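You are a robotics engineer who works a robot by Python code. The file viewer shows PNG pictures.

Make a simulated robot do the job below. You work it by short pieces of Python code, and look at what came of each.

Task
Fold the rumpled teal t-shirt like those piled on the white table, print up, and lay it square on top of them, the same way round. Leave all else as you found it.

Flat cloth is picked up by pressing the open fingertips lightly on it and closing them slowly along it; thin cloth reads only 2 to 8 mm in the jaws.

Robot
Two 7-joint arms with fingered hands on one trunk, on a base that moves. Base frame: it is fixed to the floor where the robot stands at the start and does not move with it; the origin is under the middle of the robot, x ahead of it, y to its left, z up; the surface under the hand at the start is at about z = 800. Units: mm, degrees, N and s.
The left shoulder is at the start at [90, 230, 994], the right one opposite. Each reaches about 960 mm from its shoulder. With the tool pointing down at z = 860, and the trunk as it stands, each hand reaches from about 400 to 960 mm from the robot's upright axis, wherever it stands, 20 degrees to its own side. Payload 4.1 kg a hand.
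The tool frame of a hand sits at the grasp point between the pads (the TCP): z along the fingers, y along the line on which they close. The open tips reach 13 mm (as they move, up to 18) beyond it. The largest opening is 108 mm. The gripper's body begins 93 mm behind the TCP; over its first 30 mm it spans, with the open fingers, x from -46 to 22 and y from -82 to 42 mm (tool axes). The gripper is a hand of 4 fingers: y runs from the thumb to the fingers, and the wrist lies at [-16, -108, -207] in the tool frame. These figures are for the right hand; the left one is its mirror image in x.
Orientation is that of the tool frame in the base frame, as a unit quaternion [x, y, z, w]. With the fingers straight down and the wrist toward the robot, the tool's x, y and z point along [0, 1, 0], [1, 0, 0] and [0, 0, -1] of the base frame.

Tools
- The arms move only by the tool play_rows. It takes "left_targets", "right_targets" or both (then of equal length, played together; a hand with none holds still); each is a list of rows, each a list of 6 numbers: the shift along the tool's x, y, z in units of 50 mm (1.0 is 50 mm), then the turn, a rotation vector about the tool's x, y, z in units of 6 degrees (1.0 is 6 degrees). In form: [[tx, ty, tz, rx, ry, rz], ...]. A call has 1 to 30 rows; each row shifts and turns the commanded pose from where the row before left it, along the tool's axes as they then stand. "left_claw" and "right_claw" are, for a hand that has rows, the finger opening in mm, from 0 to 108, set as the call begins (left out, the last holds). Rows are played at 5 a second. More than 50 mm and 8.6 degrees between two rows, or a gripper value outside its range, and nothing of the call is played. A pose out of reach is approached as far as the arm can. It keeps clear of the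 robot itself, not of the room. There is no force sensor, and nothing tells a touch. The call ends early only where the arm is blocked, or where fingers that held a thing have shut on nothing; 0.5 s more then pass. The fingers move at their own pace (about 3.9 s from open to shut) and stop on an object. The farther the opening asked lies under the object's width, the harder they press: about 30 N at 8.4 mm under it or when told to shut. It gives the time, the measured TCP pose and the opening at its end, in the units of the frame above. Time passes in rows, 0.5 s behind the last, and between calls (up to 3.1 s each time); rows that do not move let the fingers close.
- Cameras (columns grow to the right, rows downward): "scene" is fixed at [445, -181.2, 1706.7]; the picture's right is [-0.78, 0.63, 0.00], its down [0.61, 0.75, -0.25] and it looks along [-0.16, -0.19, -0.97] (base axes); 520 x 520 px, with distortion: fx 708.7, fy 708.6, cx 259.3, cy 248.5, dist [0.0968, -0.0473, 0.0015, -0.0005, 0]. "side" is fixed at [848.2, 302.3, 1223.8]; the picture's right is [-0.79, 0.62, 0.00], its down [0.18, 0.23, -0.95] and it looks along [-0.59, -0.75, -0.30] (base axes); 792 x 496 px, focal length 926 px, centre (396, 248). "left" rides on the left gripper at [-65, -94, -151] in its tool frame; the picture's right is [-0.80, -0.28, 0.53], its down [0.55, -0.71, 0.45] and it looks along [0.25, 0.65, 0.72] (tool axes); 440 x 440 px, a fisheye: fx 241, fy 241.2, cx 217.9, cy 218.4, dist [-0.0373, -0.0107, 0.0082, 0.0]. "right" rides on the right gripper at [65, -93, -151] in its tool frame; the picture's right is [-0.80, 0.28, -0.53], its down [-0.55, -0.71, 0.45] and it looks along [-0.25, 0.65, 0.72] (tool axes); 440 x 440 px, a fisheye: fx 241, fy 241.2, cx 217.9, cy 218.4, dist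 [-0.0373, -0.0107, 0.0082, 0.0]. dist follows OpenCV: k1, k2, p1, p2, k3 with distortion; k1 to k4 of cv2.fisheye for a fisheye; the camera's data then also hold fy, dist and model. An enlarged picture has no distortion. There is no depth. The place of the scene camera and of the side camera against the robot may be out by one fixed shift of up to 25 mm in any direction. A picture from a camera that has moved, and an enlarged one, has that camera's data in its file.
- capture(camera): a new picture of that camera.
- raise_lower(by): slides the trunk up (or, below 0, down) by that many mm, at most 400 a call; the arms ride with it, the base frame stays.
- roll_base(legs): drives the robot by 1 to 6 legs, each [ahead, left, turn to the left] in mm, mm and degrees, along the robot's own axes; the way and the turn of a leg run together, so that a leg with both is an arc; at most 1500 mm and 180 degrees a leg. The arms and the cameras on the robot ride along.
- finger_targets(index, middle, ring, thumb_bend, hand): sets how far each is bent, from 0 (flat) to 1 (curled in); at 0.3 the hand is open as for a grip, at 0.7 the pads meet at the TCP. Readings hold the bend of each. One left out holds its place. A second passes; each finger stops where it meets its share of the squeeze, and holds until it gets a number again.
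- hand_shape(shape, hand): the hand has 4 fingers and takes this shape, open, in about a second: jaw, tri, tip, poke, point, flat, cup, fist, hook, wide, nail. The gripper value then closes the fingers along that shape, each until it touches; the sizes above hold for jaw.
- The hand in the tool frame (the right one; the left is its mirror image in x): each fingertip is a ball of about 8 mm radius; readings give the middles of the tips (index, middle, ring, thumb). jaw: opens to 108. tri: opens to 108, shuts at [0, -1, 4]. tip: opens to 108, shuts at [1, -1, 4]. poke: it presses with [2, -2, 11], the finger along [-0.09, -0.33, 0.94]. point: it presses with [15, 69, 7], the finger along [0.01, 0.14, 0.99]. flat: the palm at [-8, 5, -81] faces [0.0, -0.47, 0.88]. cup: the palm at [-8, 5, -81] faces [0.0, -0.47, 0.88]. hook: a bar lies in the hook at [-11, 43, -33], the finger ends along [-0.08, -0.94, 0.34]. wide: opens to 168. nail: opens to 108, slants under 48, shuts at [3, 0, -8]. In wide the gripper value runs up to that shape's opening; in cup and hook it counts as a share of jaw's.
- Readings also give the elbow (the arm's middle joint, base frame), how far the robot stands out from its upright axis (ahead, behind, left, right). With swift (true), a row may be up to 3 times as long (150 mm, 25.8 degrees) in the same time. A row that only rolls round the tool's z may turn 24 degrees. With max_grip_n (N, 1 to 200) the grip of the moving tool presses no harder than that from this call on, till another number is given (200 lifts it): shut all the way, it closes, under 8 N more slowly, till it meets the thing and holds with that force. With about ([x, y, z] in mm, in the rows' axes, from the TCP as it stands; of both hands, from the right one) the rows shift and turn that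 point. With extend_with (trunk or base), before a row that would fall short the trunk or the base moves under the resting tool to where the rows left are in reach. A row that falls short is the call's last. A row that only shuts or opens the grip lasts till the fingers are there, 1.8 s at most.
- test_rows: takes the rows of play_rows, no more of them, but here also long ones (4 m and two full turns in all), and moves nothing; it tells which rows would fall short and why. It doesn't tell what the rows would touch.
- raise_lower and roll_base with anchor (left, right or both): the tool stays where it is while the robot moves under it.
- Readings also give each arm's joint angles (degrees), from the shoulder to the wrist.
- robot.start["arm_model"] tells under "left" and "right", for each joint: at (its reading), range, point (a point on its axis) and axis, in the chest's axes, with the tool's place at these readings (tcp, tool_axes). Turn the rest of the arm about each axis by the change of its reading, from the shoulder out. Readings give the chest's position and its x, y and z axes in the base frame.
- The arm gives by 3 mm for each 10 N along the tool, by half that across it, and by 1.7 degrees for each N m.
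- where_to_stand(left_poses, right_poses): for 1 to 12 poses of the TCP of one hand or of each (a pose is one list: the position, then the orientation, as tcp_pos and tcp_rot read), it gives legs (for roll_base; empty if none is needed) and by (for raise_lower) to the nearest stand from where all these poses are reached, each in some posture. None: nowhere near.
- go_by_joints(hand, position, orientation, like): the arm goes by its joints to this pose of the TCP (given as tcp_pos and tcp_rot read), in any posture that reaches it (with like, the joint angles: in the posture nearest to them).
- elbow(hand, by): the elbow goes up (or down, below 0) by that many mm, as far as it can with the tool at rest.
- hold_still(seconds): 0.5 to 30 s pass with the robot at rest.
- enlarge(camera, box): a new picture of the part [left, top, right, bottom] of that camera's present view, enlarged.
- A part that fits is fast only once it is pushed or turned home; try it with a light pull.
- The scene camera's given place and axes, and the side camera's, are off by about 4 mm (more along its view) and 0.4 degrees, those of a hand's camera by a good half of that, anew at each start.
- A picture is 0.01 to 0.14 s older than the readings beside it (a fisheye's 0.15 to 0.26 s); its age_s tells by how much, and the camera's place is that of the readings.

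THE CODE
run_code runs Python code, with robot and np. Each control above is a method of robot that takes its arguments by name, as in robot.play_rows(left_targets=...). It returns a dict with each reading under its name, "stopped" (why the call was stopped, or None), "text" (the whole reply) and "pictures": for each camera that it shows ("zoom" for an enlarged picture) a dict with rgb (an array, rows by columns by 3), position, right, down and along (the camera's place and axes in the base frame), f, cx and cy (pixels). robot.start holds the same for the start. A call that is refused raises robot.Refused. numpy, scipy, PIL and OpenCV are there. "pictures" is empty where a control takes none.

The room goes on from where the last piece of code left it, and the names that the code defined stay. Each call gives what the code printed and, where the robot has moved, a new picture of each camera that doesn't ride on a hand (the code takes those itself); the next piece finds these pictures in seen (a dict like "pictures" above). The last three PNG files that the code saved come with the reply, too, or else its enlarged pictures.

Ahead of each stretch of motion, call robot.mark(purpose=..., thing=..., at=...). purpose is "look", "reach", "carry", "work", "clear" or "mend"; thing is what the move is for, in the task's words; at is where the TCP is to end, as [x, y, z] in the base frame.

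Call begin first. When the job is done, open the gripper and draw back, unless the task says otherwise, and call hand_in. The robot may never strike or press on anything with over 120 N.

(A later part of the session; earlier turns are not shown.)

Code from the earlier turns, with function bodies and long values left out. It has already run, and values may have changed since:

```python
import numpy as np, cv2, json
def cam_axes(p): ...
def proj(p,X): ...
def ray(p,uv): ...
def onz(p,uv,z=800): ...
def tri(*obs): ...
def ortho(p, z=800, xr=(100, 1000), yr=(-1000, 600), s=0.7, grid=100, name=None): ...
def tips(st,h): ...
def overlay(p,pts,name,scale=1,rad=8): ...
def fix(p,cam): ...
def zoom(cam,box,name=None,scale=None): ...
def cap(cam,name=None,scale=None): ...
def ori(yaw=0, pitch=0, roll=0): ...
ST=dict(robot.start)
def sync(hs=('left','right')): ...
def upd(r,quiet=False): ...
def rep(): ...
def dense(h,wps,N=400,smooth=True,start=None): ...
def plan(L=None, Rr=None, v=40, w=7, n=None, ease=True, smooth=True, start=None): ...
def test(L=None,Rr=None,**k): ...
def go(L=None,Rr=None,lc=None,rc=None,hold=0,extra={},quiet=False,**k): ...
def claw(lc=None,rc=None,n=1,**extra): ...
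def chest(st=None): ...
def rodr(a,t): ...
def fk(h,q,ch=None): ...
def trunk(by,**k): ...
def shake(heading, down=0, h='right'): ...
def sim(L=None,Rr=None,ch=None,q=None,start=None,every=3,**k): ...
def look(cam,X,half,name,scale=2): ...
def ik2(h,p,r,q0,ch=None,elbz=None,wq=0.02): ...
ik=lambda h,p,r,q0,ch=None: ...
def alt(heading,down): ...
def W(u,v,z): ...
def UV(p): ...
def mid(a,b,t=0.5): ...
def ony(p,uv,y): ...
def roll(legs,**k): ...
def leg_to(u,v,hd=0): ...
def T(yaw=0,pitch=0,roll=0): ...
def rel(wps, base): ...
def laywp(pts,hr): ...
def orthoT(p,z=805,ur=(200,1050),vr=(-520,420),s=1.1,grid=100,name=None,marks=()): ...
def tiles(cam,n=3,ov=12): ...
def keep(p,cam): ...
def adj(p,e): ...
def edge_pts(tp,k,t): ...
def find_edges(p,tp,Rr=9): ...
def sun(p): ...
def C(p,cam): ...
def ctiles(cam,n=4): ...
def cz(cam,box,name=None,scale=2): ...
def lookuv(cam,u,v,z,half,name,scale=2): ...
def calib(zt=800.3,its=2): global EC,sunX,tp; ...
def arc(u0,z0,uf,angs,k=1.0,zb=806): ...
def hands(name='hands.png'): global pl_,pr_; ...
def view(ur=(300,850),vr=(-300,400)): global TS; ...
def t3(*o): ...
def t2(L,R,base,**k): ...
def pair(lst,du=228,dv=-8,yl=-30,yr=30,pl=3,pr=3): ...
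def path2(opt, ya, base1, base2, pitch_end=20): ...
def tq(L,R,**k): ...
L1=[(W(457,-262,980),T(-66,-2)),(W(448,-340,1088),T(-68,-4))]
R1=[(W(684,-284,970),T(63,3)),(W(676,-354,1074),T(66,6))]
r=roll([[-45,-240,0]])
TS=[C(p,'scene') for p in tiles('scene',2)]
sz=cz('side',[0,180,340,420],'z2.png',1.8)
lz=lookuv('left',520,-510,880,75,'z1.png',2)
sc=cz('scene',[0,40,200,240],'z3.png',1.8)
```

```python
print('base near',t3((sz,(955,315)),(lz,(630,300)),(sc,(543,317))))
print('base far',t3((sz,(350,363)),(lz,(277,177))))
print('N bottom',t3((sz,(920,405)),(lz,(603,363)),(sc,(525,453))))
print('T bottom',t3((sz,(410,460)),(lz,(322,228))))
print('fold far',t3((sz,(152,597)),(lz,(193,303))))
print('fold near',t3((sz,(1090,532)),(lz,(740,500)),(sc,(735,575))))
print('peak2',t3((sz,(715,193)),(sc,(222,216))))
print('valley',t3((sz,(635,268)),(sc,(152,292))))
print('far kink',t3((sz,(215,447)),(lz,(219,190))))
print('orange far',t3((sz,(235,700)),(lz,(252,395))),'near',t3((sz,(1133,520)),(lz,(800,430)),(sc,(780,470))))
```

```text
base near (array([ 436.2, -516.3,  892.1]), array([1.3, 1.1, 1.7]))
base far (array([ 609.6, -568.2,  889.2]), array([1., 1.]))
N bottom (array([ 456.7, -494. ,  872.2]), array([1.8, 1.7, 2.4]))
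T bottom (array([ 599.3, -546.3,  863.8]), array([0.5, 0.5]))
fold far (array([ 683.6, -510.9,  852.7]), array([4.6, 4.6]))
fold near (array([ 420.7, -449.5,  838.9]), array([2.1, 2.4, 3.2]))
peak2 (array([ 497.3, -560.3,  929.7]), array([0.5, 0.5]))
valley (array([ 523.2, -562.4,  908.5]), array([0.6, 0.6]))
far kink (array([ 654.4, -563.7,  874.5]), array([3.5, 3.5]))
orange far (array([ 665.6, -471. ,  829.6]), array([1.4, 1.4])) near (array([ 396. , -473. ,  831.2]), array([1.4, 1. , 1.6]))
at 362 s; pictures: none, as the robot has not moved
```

```python
La=[(W(422,-545,1135),T(-68,-4)),(W(436,-488,1172),T(-68,-3)),(W(440,-448,1152),T(-68,-3)),(W(441,-425,1128),T(-68,-3))]
Ra=[(W(651,-556,1115),T(66,6)),(W(665,-500,1148),T(66,5)),(W(669,-461,1125),T(66,4)),(W(670,-439,1100),T(66,4))]
r=test(La,Ra,v=25)
if 'every row' in r['text']:
    robot.mark(purpose='mend',thing='teal t-shirt: square up the cross fold',at=[float(x) for x in La[-1][0]])
    go(La,Ra,v=25)
    hands()
    sz=cz('side',[0,40,380,420],'z2.png',2.2);
```

```text
10 rows: every row is in reach
left fingertips at the last pose, as now bent (base frame): [[362.0, -502.0, 1122.0], [378.0, -498.0, 1122.0], [394.0, -488.0, 1127.0], [365.0, -485.0, 1124.0]]
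right fingertips at the last pose, as now bent (base frame): [[583.0, -538.0, 1097.0], [599.0, -546.0, 1095.0], [614.0, -556.0, 1100.0], [584.0, -552.0, 1097.0]]
t 365.1 base [-201.6, -510.9, -9.5] chest z 1065.6
  left [366.9, -489.8, 1127.5] err [-0.5  0.2 -0.5] 0.2 open 0.0 q [138.3, 66.0, -128.0, 96.6, -24.1, 50.7, 137.5] elb [145.0, -130.0, 1364.0]
  right [593.1, -538.6, 1100.2] err [1.9 1.9 0.2] 0.1 open 0.0 q [111.7, 16.9, -75.3, 32.2, 122.2, -68.0, -27.1] elb [210.0, -736.0, 1227.0]
at 365 s; pictures: scene, side, hands.png, z2.png
```

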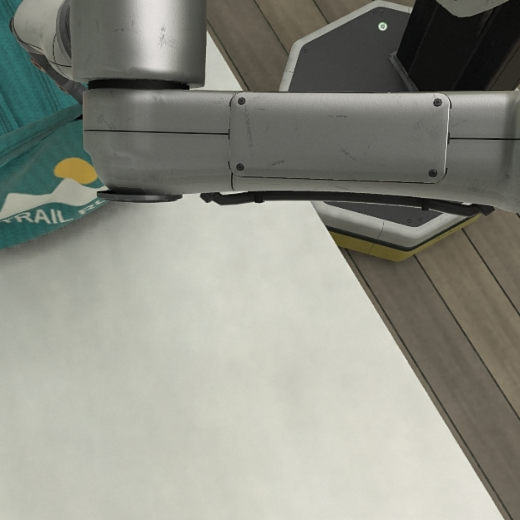

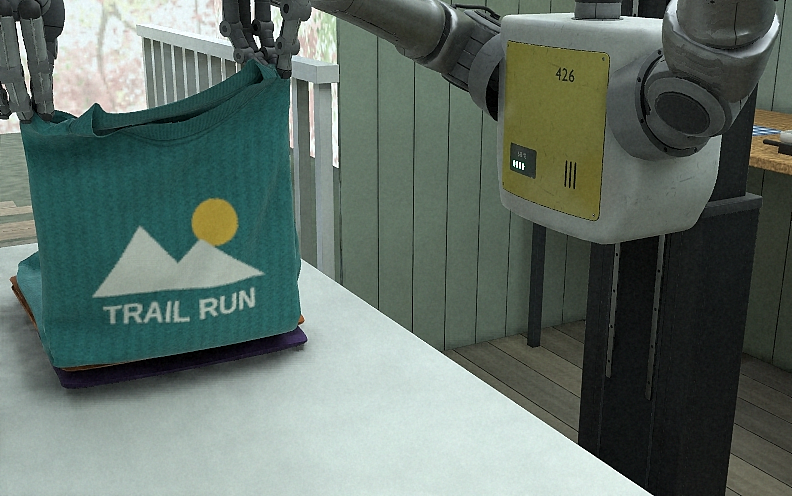

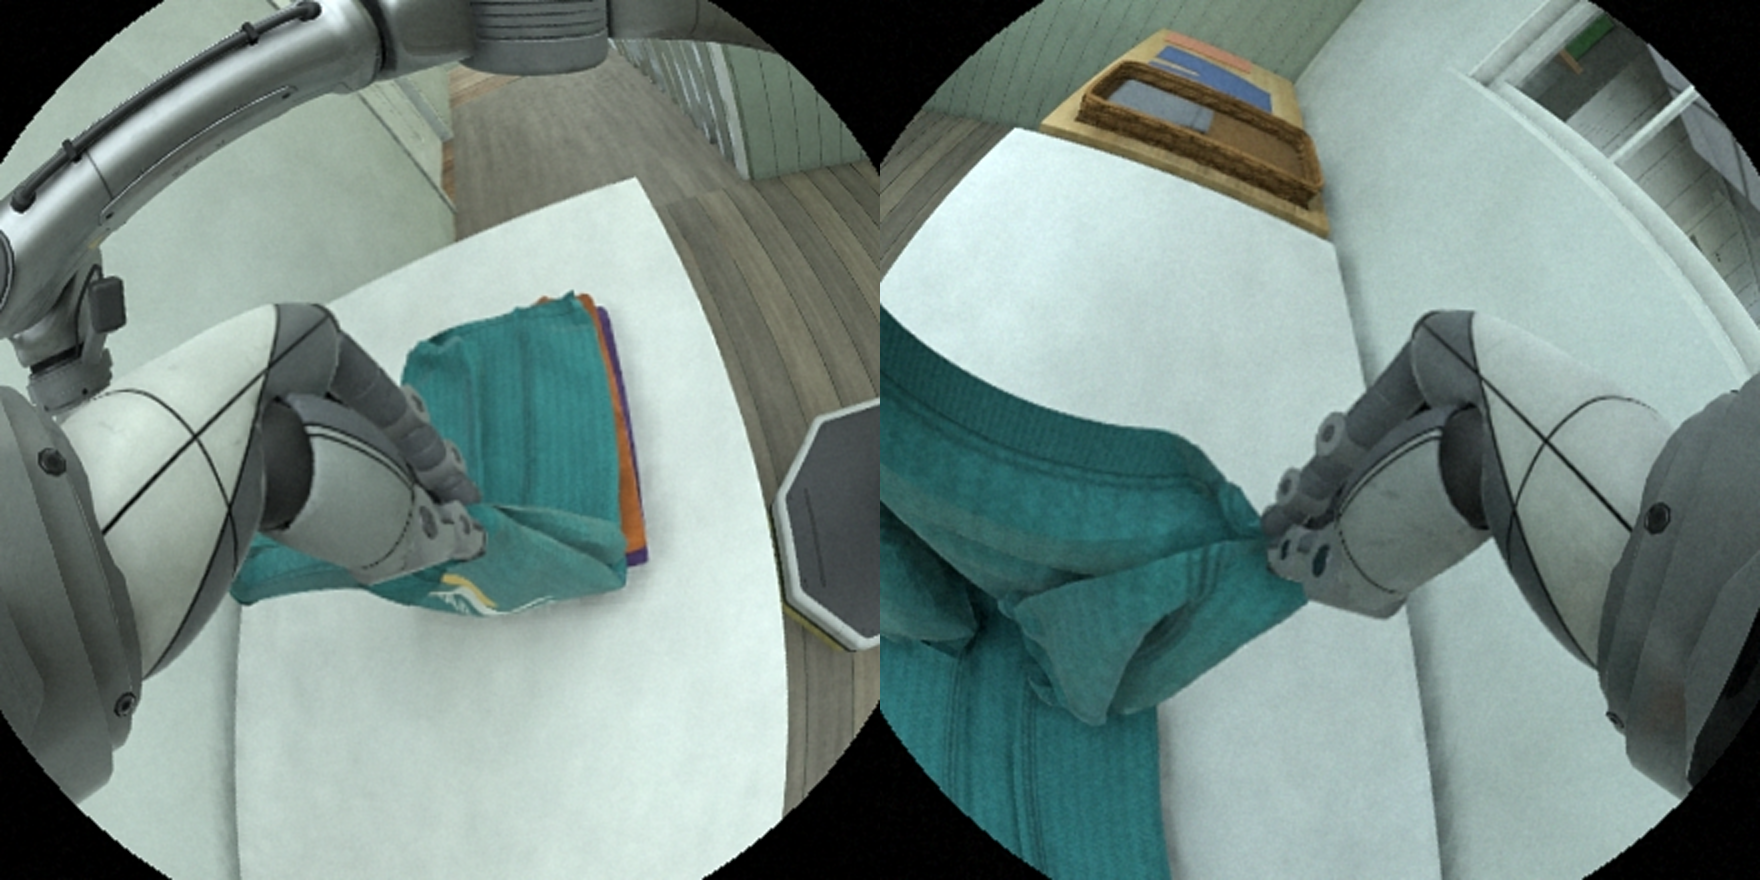

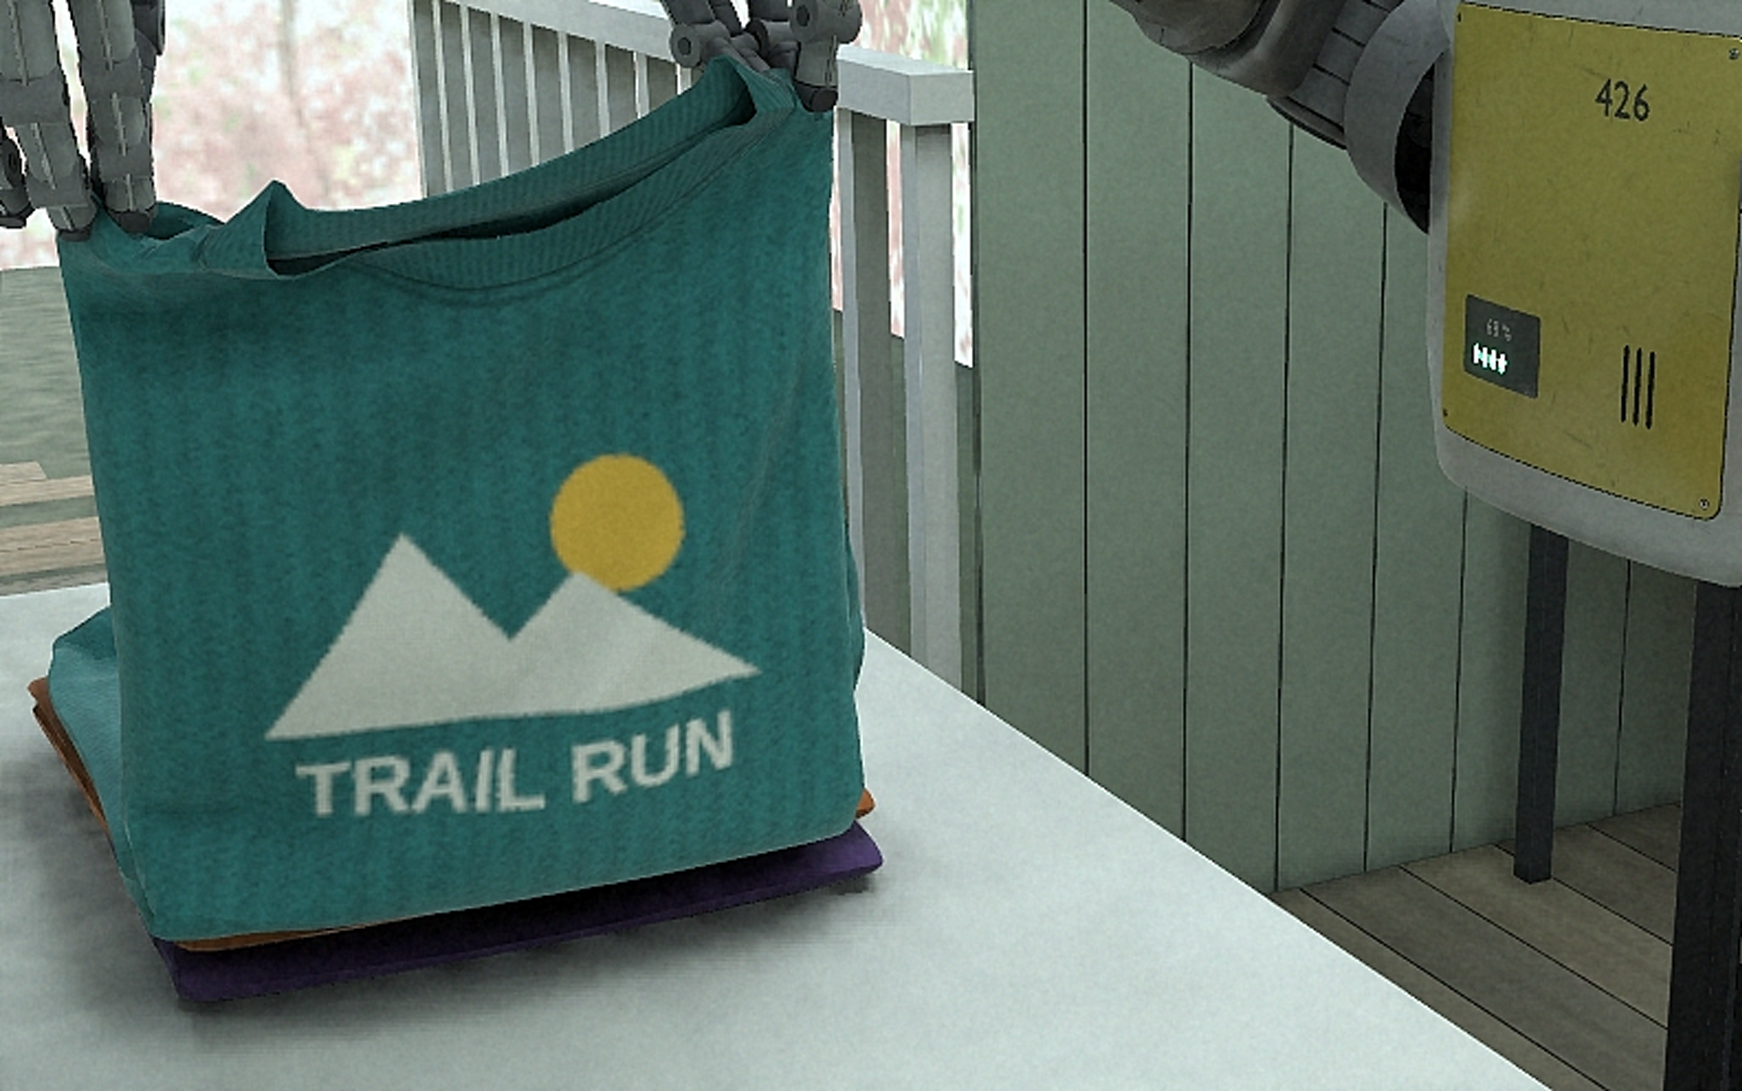

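```python
lz=lookuv('left',450,-470,900,55,'z1.png',2)
rz=cz('right',[0,240,200,440],'z2.png',2)
sc=cz('scene',[0,90,180,270],'z3.png',1.8)
```

```text
left [284.3 274.5]
at 365 s; pictures: z1.png, z2.png, z3.png
```

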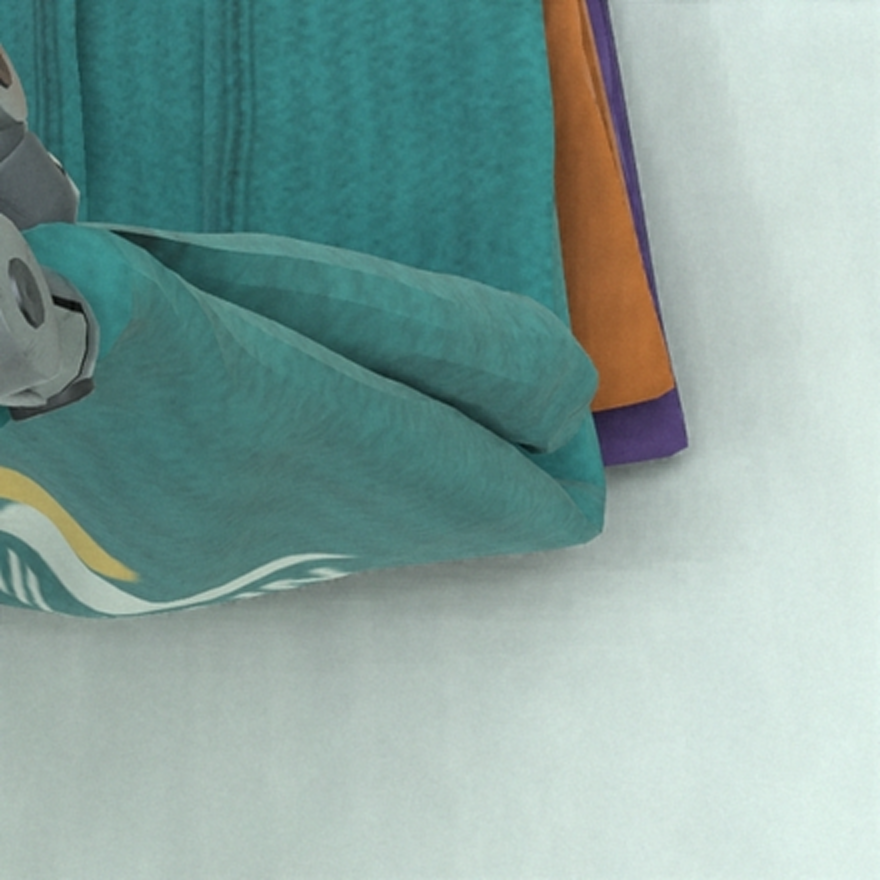

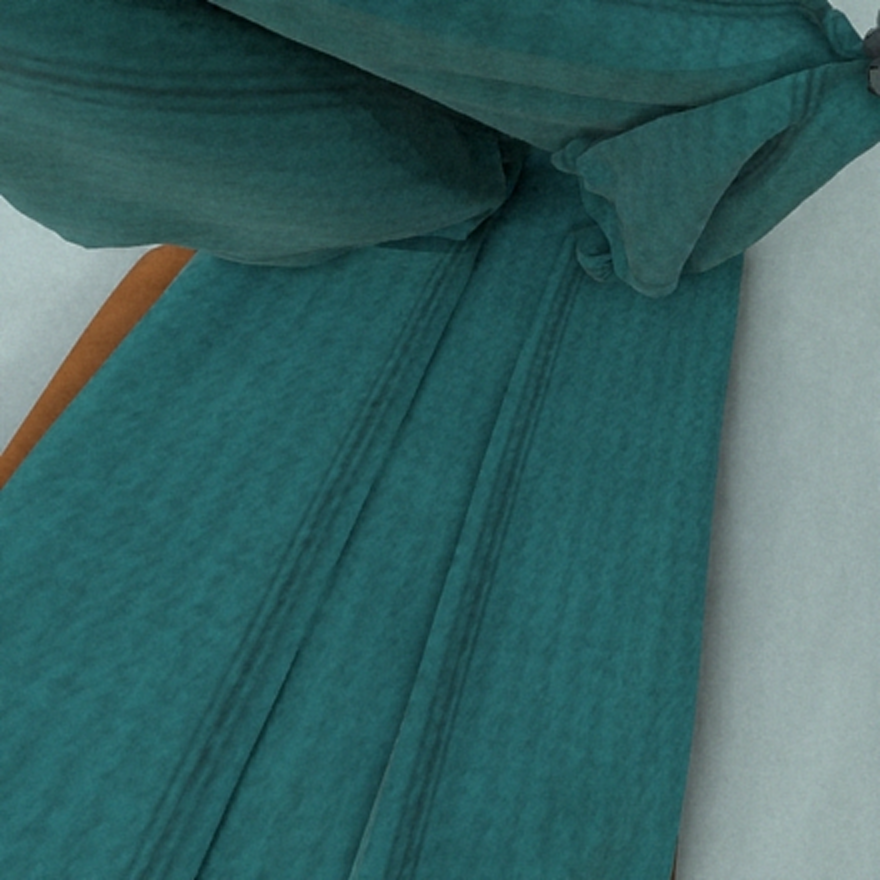

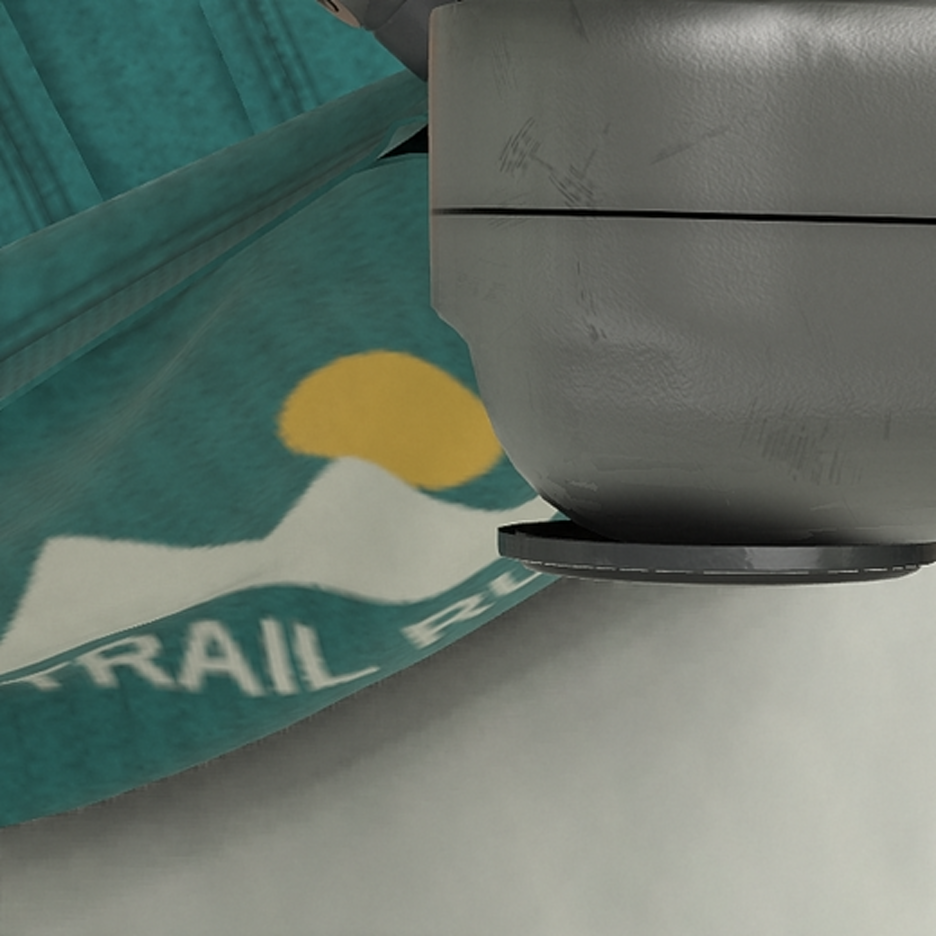

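```python
La=[(W(441,-475,1128),T(-68,-3)),(W(441,-535,1112),T(-69,-5)),(W(440,-590,1082),T(-70,-7)),(W(438,-635,1045),T(-70,-9))]
Ra=[(W(670,-485,1100),T(66,4)),(W(670,-540,1085),T(67,6)),(W(669,-588,1056),T(68,8)),(W(667,-628,1023),T(69,10))]
r=test(La,Ra,v=26)
if 'every row' in r['text']:
    robot.mark(purpose='work',thing='teal t-shirt: lay the collar half on the pile',at=[float(x) for x in W(428,-751,885)])
    go(La,Ra,v=26)
    hands()
    TS=[C(p,'scene') for p in tiles('scene',2)]
    orthoT(TS,z=845,ur=(330,750),vr=(-650,-350),s=2,grid=50,name='o1.png')
    sz=cz('side',[0,180,340,420],'z2.png',1.8);
```

```text
11 rows: every row is in reach
left fingertips at the last pose, as now bent (base frame): [[326.0, -708.0, 1038.0], [341.0, -705.0, 1038.0], [358.0, -695.0, 1043.0], [329.0, -692.0, 1042.0]]
right fingertips at the last pose, as now bent (base frame): [[550.0, -724.0, 1020.0], [566.0, -731.0, 1018.0], [582.0, -741.0, 1023.0], [552.0, -738.0, 1019.0]]
t 367.9 base [-201.6, -510.9, -9.5] chest z 1065.8
  left [330.6, -699.3, 1044.6] err [-0.2 -2.4 -0.4] 0.2 open 0.0 q [134.9, 35.4, -124.5, 88.3, -19.8, 39.5, 149.4] elb [195.0, -328.0, 1368.0]
  right [557.7, -726.6, 1022.8] err [-0.3 -0.  -0.2] 0.2 open 0.0 q [97.1, 47.1, -75.6, 66.8, 127.0, -57.2, -34.6] elb [166.0, -951.0, 1186.0]
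at 368 s; pictures: scene, side, hands.png, o1.png, z2.png
```

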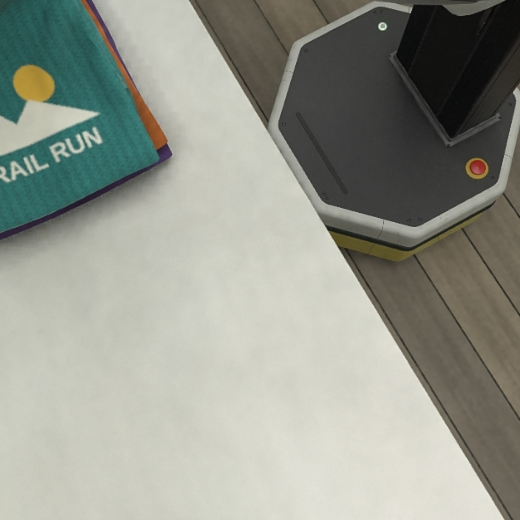

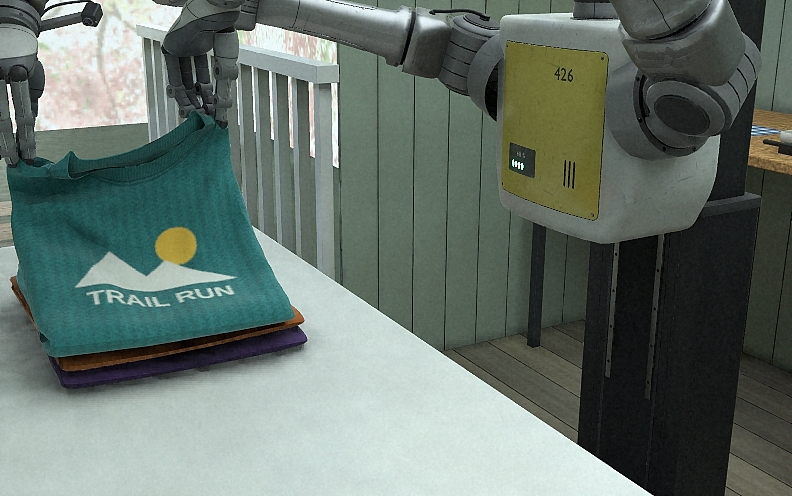

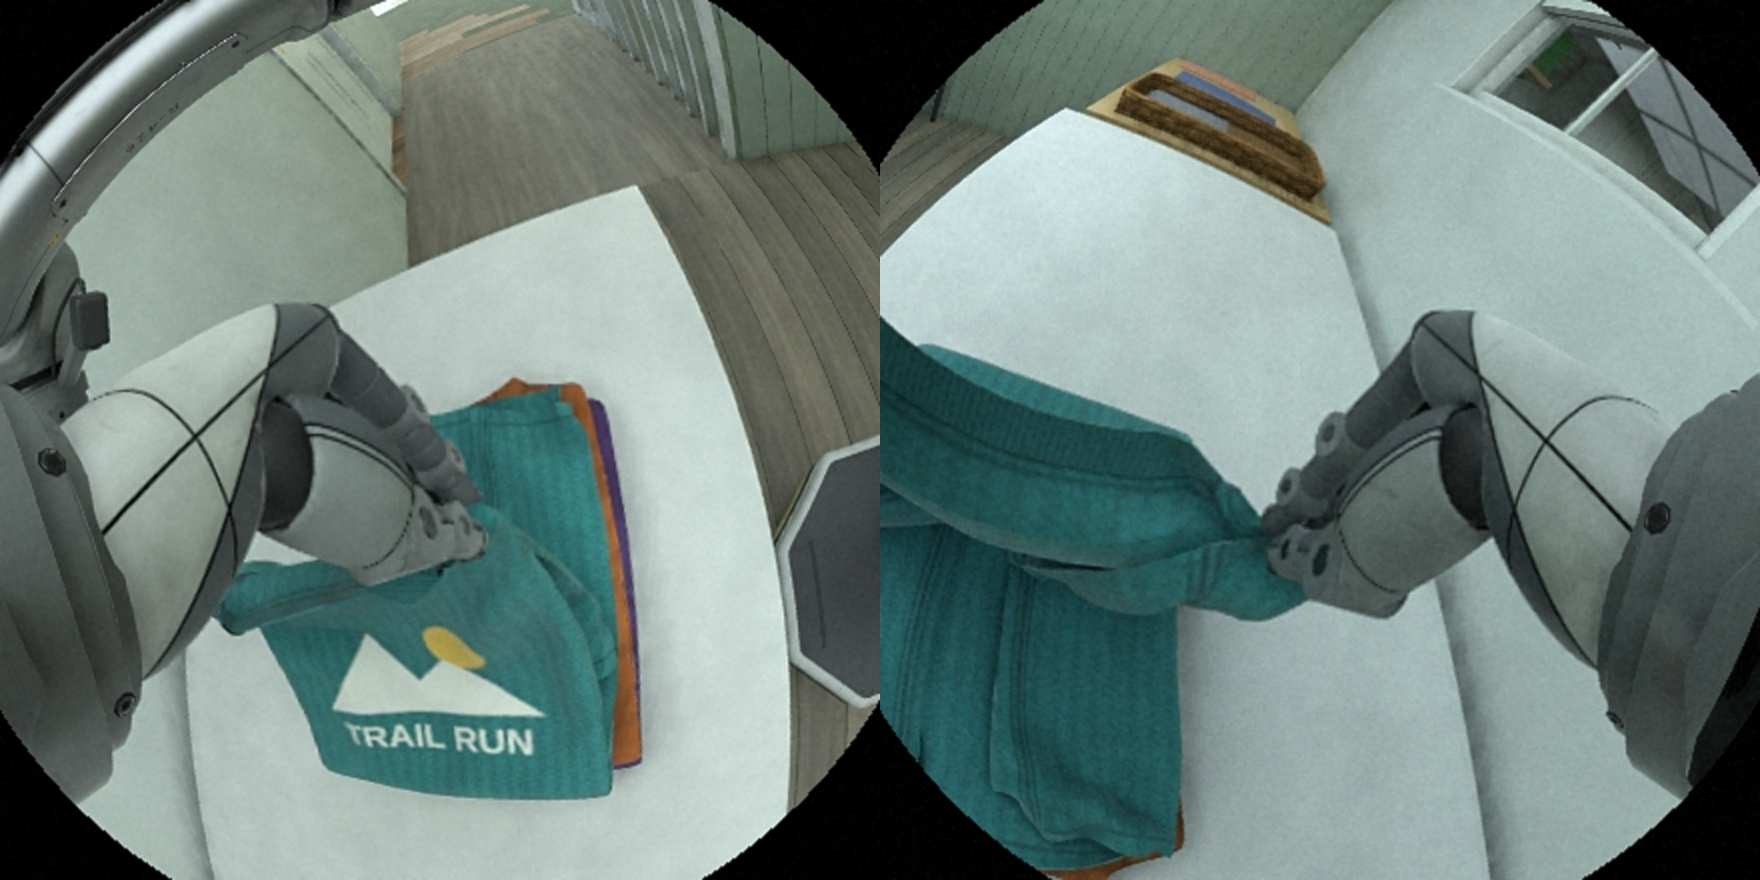

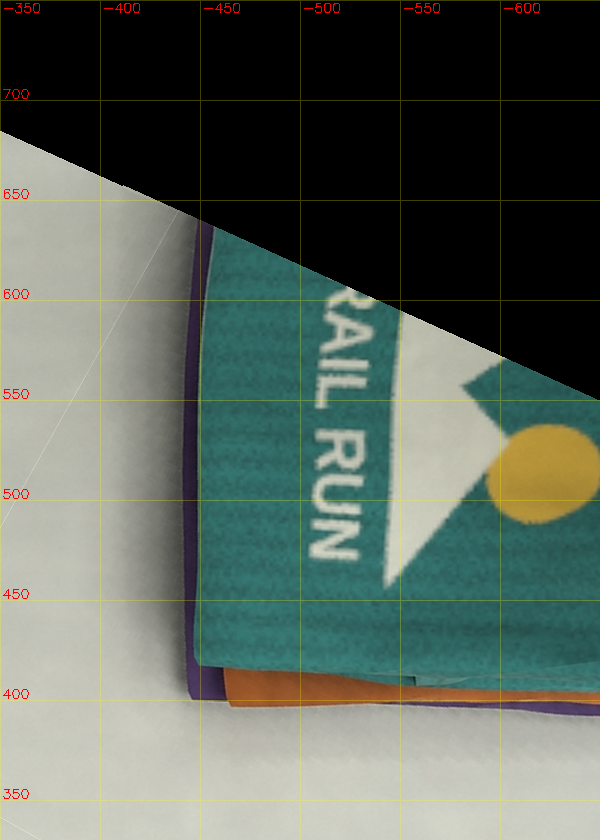

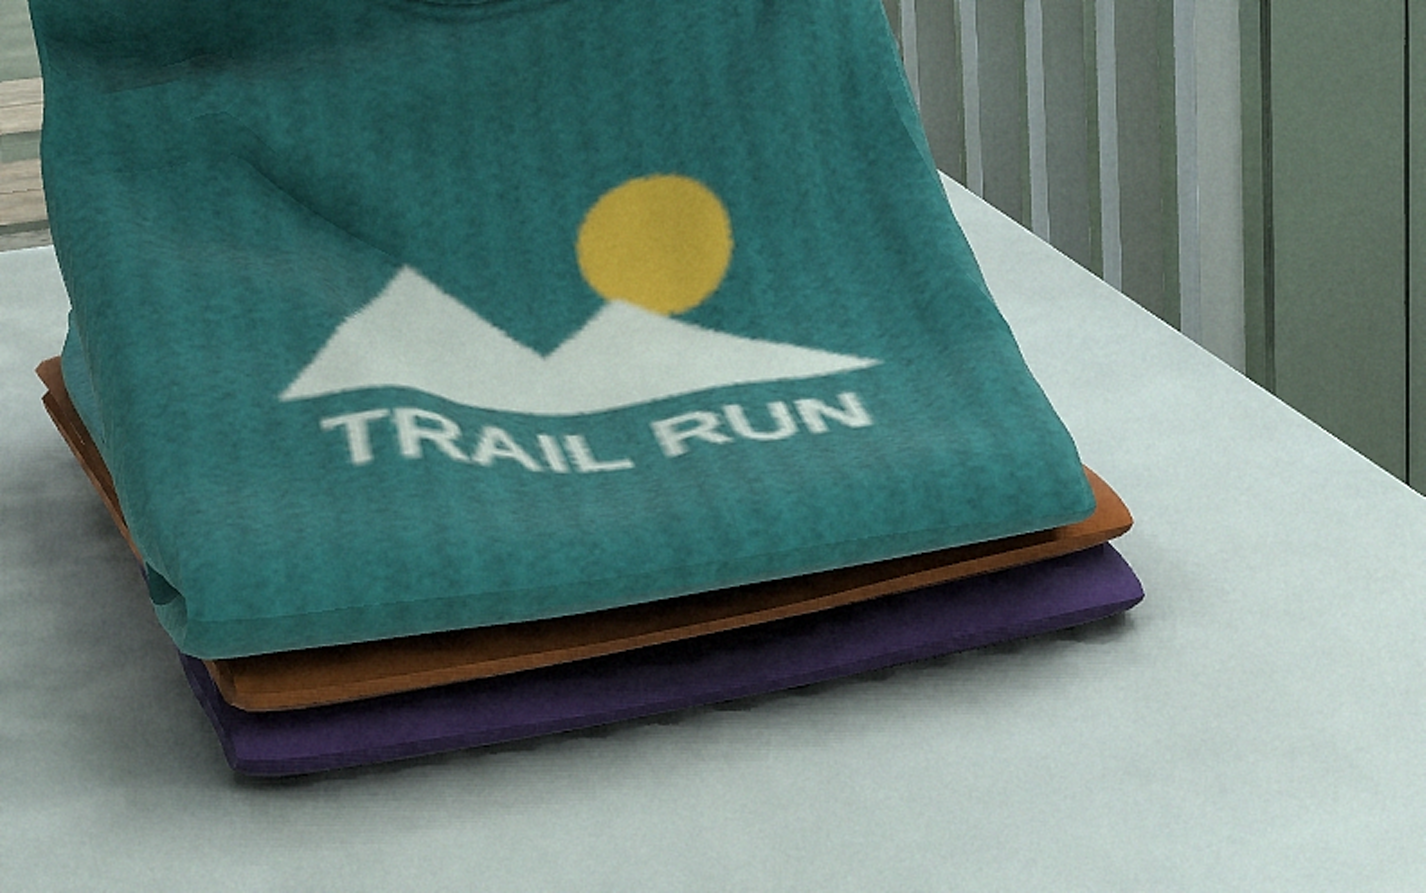

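```python
for pe in (32,28,24,20):
    La=[(W(434,-700,984),T(-72,-14)),(W(430,-740,936),T(-74,-0.75*pe)),(W(427,-762,900),T(-75,-pe))]
    Ra=[(W(665,-686,969),T(71,15)),(W(663,-720,927),T(73,0.75*32)),(W(661,-740,898),T(75,32))]
    r=test(La,Ra,v=22)
    if 'every row' in r['text']: break
if 'every row' in r['text']:
    print(pe)
    go(La,Ra,v=22)
    hands()
    TS=[C(p,'scene') for p in tiles('scene',2)]
    orthoT(TS,z=850,ur=(330,750),vr=(-820,-380),s=2,grid=50,name='o1.png')
    sz=cz('side',[0,180,340,420],'z2.png',1.8);
```

```text
11 rows: every row is in reach
left fingertips at the last pose, as now bent (base frame): [[294.0, -828.0, 890.0], [310.0, -826.0, 890.0], [327.0, -821.0, 897.0], [299.0, -814.0, 899.0]]
right fingertips at the last pose, as now bent (base frame): [[527.0, -834.0, 894.0], [543.0, -838.0, 894.0], [560.0, -848.0, 898.0], [530.0, -846.0, 890.0]]
32
t 372.4 base [-201.6, -510.9, -9.6] chest z 1066.3
  left [301.0, -820.2, 899.4] err [ 1.3  0.3 -0.6] 0.3 open 0.0 q [115.7, 1.9, -108.7, 47.4, -44.3, 69.8, 162.2] elb [223.0, -518.0, 1199.0]
  right [533.8, -836.8, 897.9] err [-0.4 -0.6 -0.1] 0.4 open 0.0 q [69.2, 52.3, -52.7, 61.1, 140.3, -61.1, -68.9] elb [122.0, -1025.0, 1045.0]
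at 372 s; pictures: scene, side, hands.png, o1.png, z2.png
```

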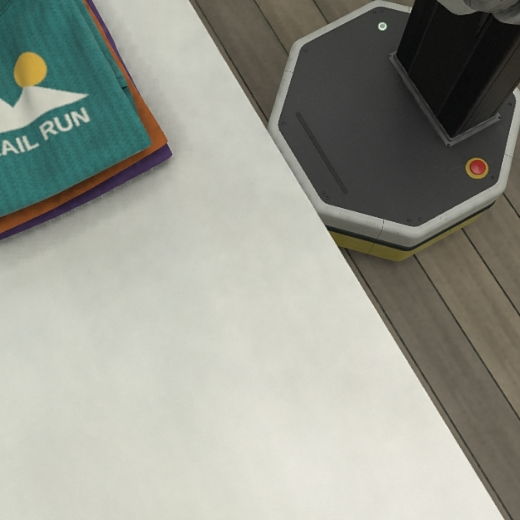

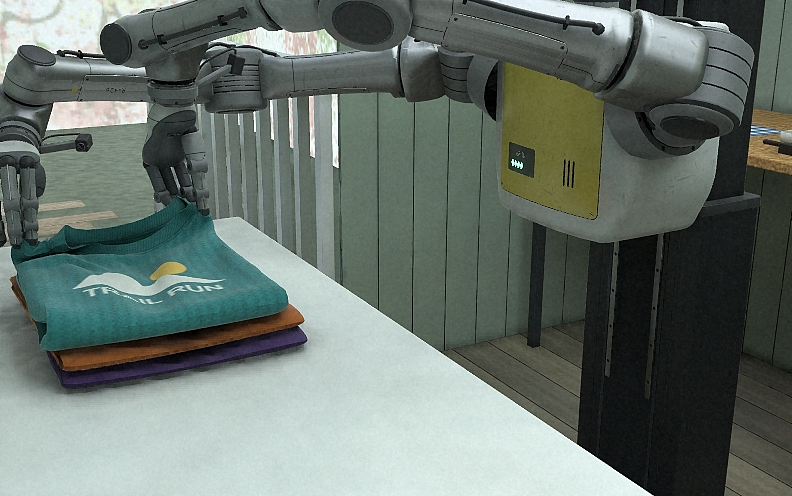

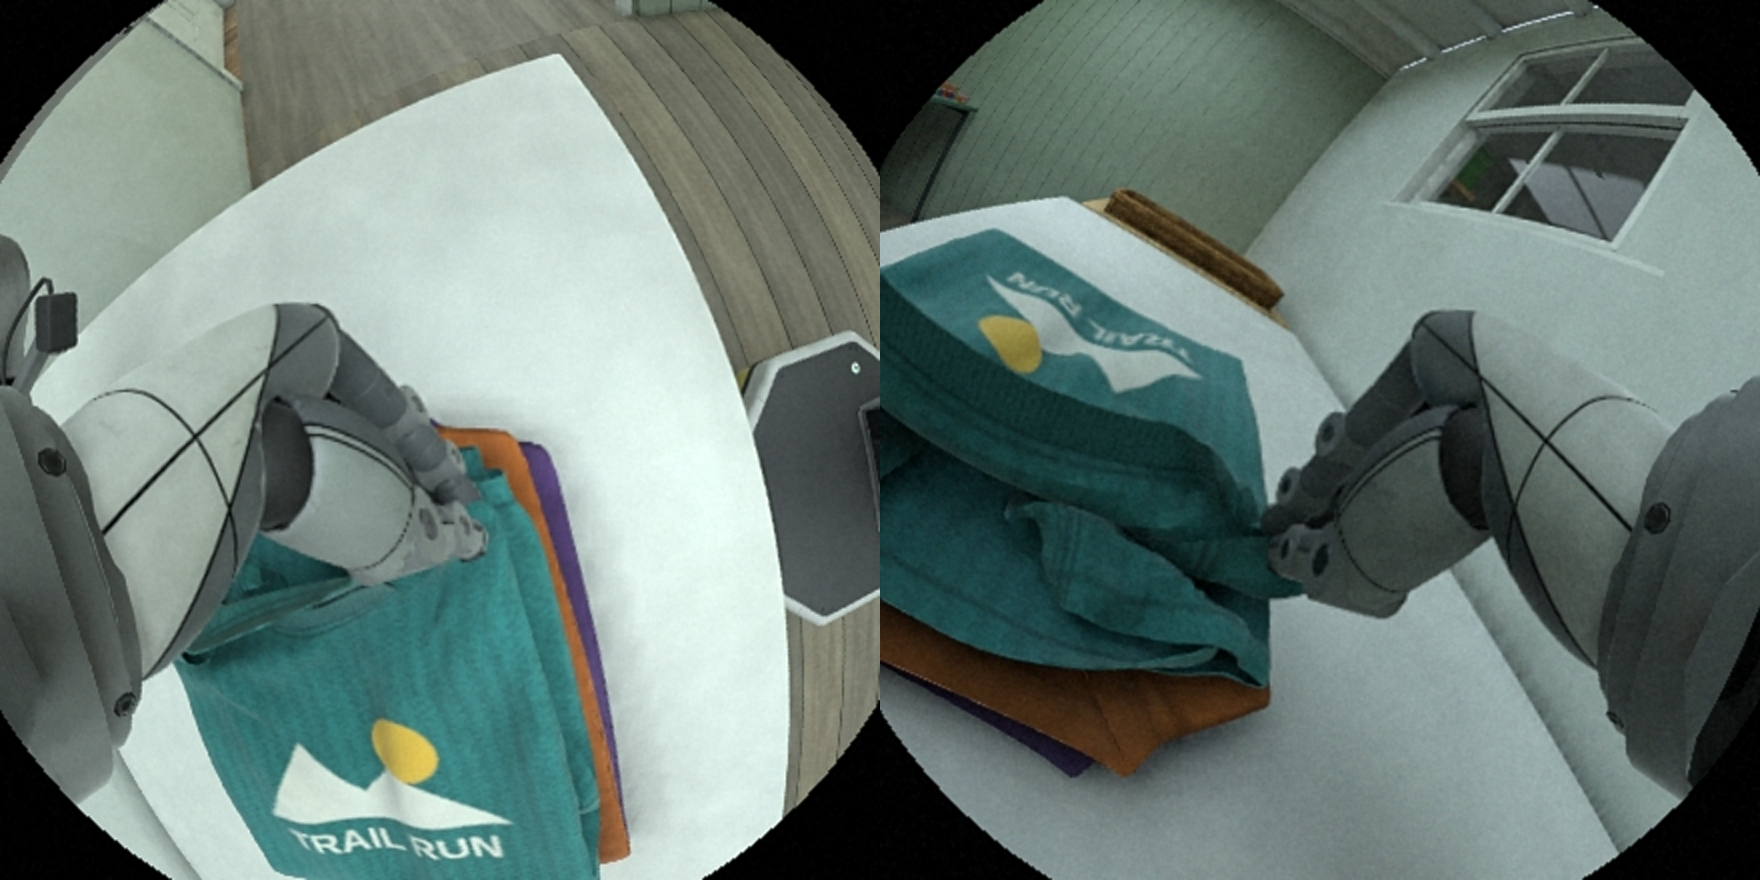

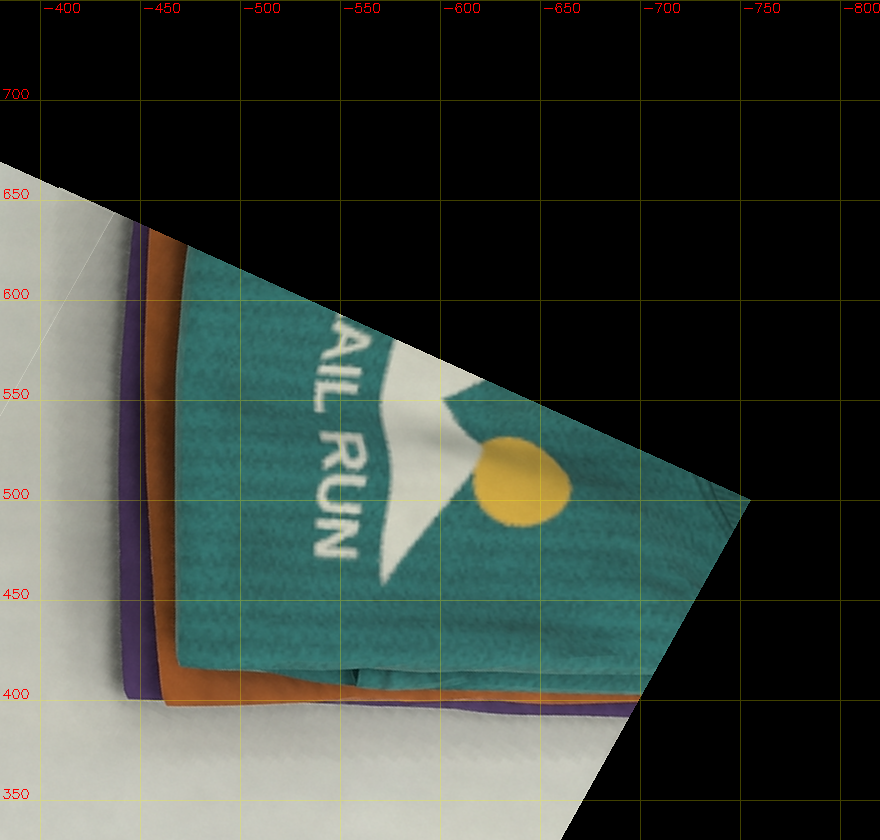

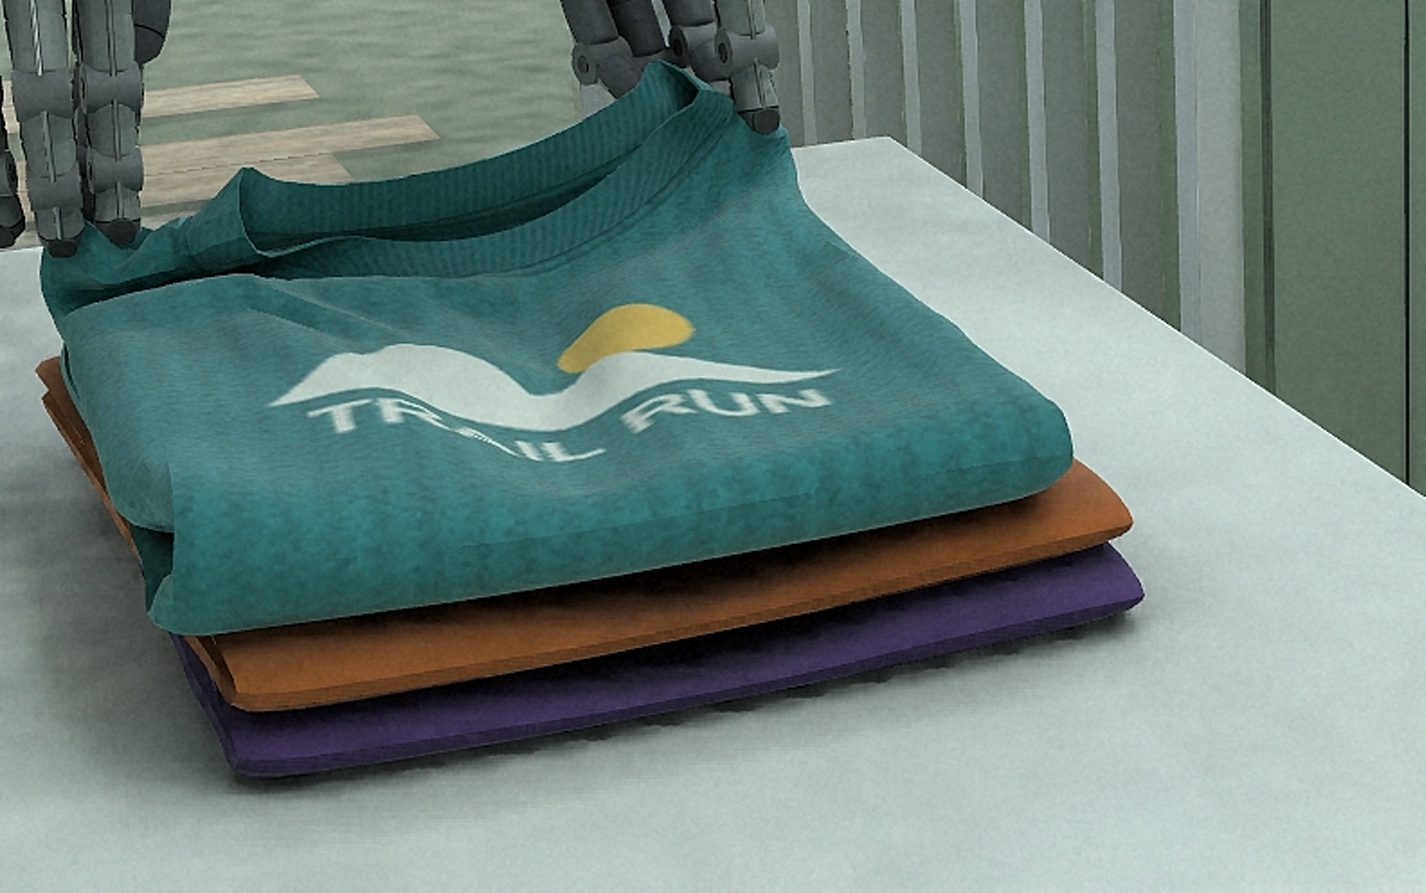

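```python
for pe,yl in ((48,-78),(44,-80),(40,-80),(36,-78),(32,-78)):
    La=[(W(425,-773,884),T(yl,-pe))]
    Ra=[(W(661,-759,886),T(76,50))]
    t=tq(La,Ra,v=12); print(pe,t[:150])
    if 'every row' in t: break
sim(La,Ra,v=12)
```

```text
48 left hand would fall short: row 3, 4 (row 3: the arm would meet the robot's body; short by 6.0 mm and 5.0 degrees; no clear posture reaches the last p
44 left hand would fall short: row 3, 4 (row 3: the arm would meet the robot's body; short by 6.0 mm and 4.0 degrees; no clear posture reaches the last p
40 left hand would fall short: row 4 (row 4: the arm would meet the robot's body; short by 5.0 mm and 2.0 degrees; no clear posture reaches the last pose
36 every row is in reach
left 2 [ 297.3 -827.2  889.7] q [ 114.   -3. -110.   40.  -43.   74.  158.] e 0.0 elb [ 214. -541. 1176.] wr [ 315. -854. 1122.]
left 4 [ 295.9 -831.   884. ] q [ 114.   -5. -111.   36.  -43.   76.  156.] e 0.0 elb [ 207. -552. 1165.] wr [ 314. -864. 1115.]
right 2 [ 532.2 -848.2  890.3] q [ 63.  49. -44.  53. 147. -67. -80.] e 0.0 elb [  122. -1020.  1007.] wr [  459. -1057.   966.]
right 4 [ 531.1 -854.9  886. ] q [ 61.  47. -39.  47. 150. -71. -84.] e 0.0 elb [  125. -1012.   990.] wr [  456. -1071.   936.]
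at 372 s; pictures: scene, side
```

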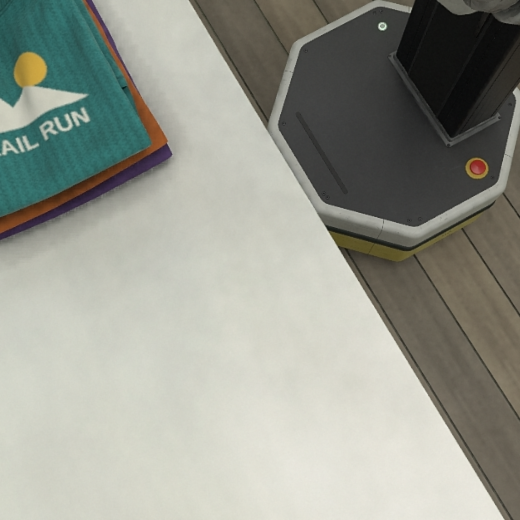

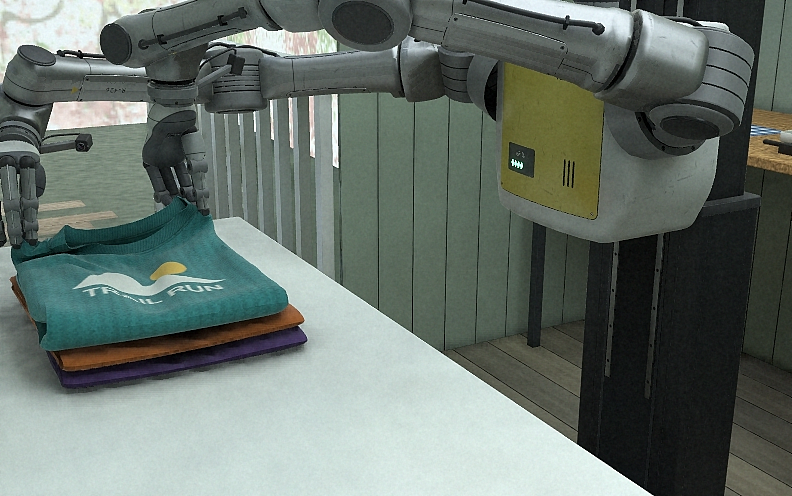

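```python
go(La,Ra,v=12)
hands()
sz=cz('side',[0,180,340,420],'z2.png',1.8)
sz2=cz('side',[0,180,240,310],'z3.png',2);
```

```text
t 374.6 base [-201.6, -510.9, -9.5] chest z 1065.7
  left [297.0, -831.1, 883.5] err [ 1.1 -0.1 -0.5] 0.4 open 0.0 q [104.7, -4.8, -83.5, 35.1, -74.1, 85.6, 161.9] elb [221.0, -540.0, 1128.0]
  right [530.6, -855.3, 886.1] err [-0.5 -0.4  0.1] 0.2 open 0.0 q [57.4, 45.0, -29.1, 51.3, 141.0, -71.4, -79.7] elb [115.0, -1011.0, 969.0]
at 375 s; pictures: scene, side, hands.png, z2.png, z3.png
```

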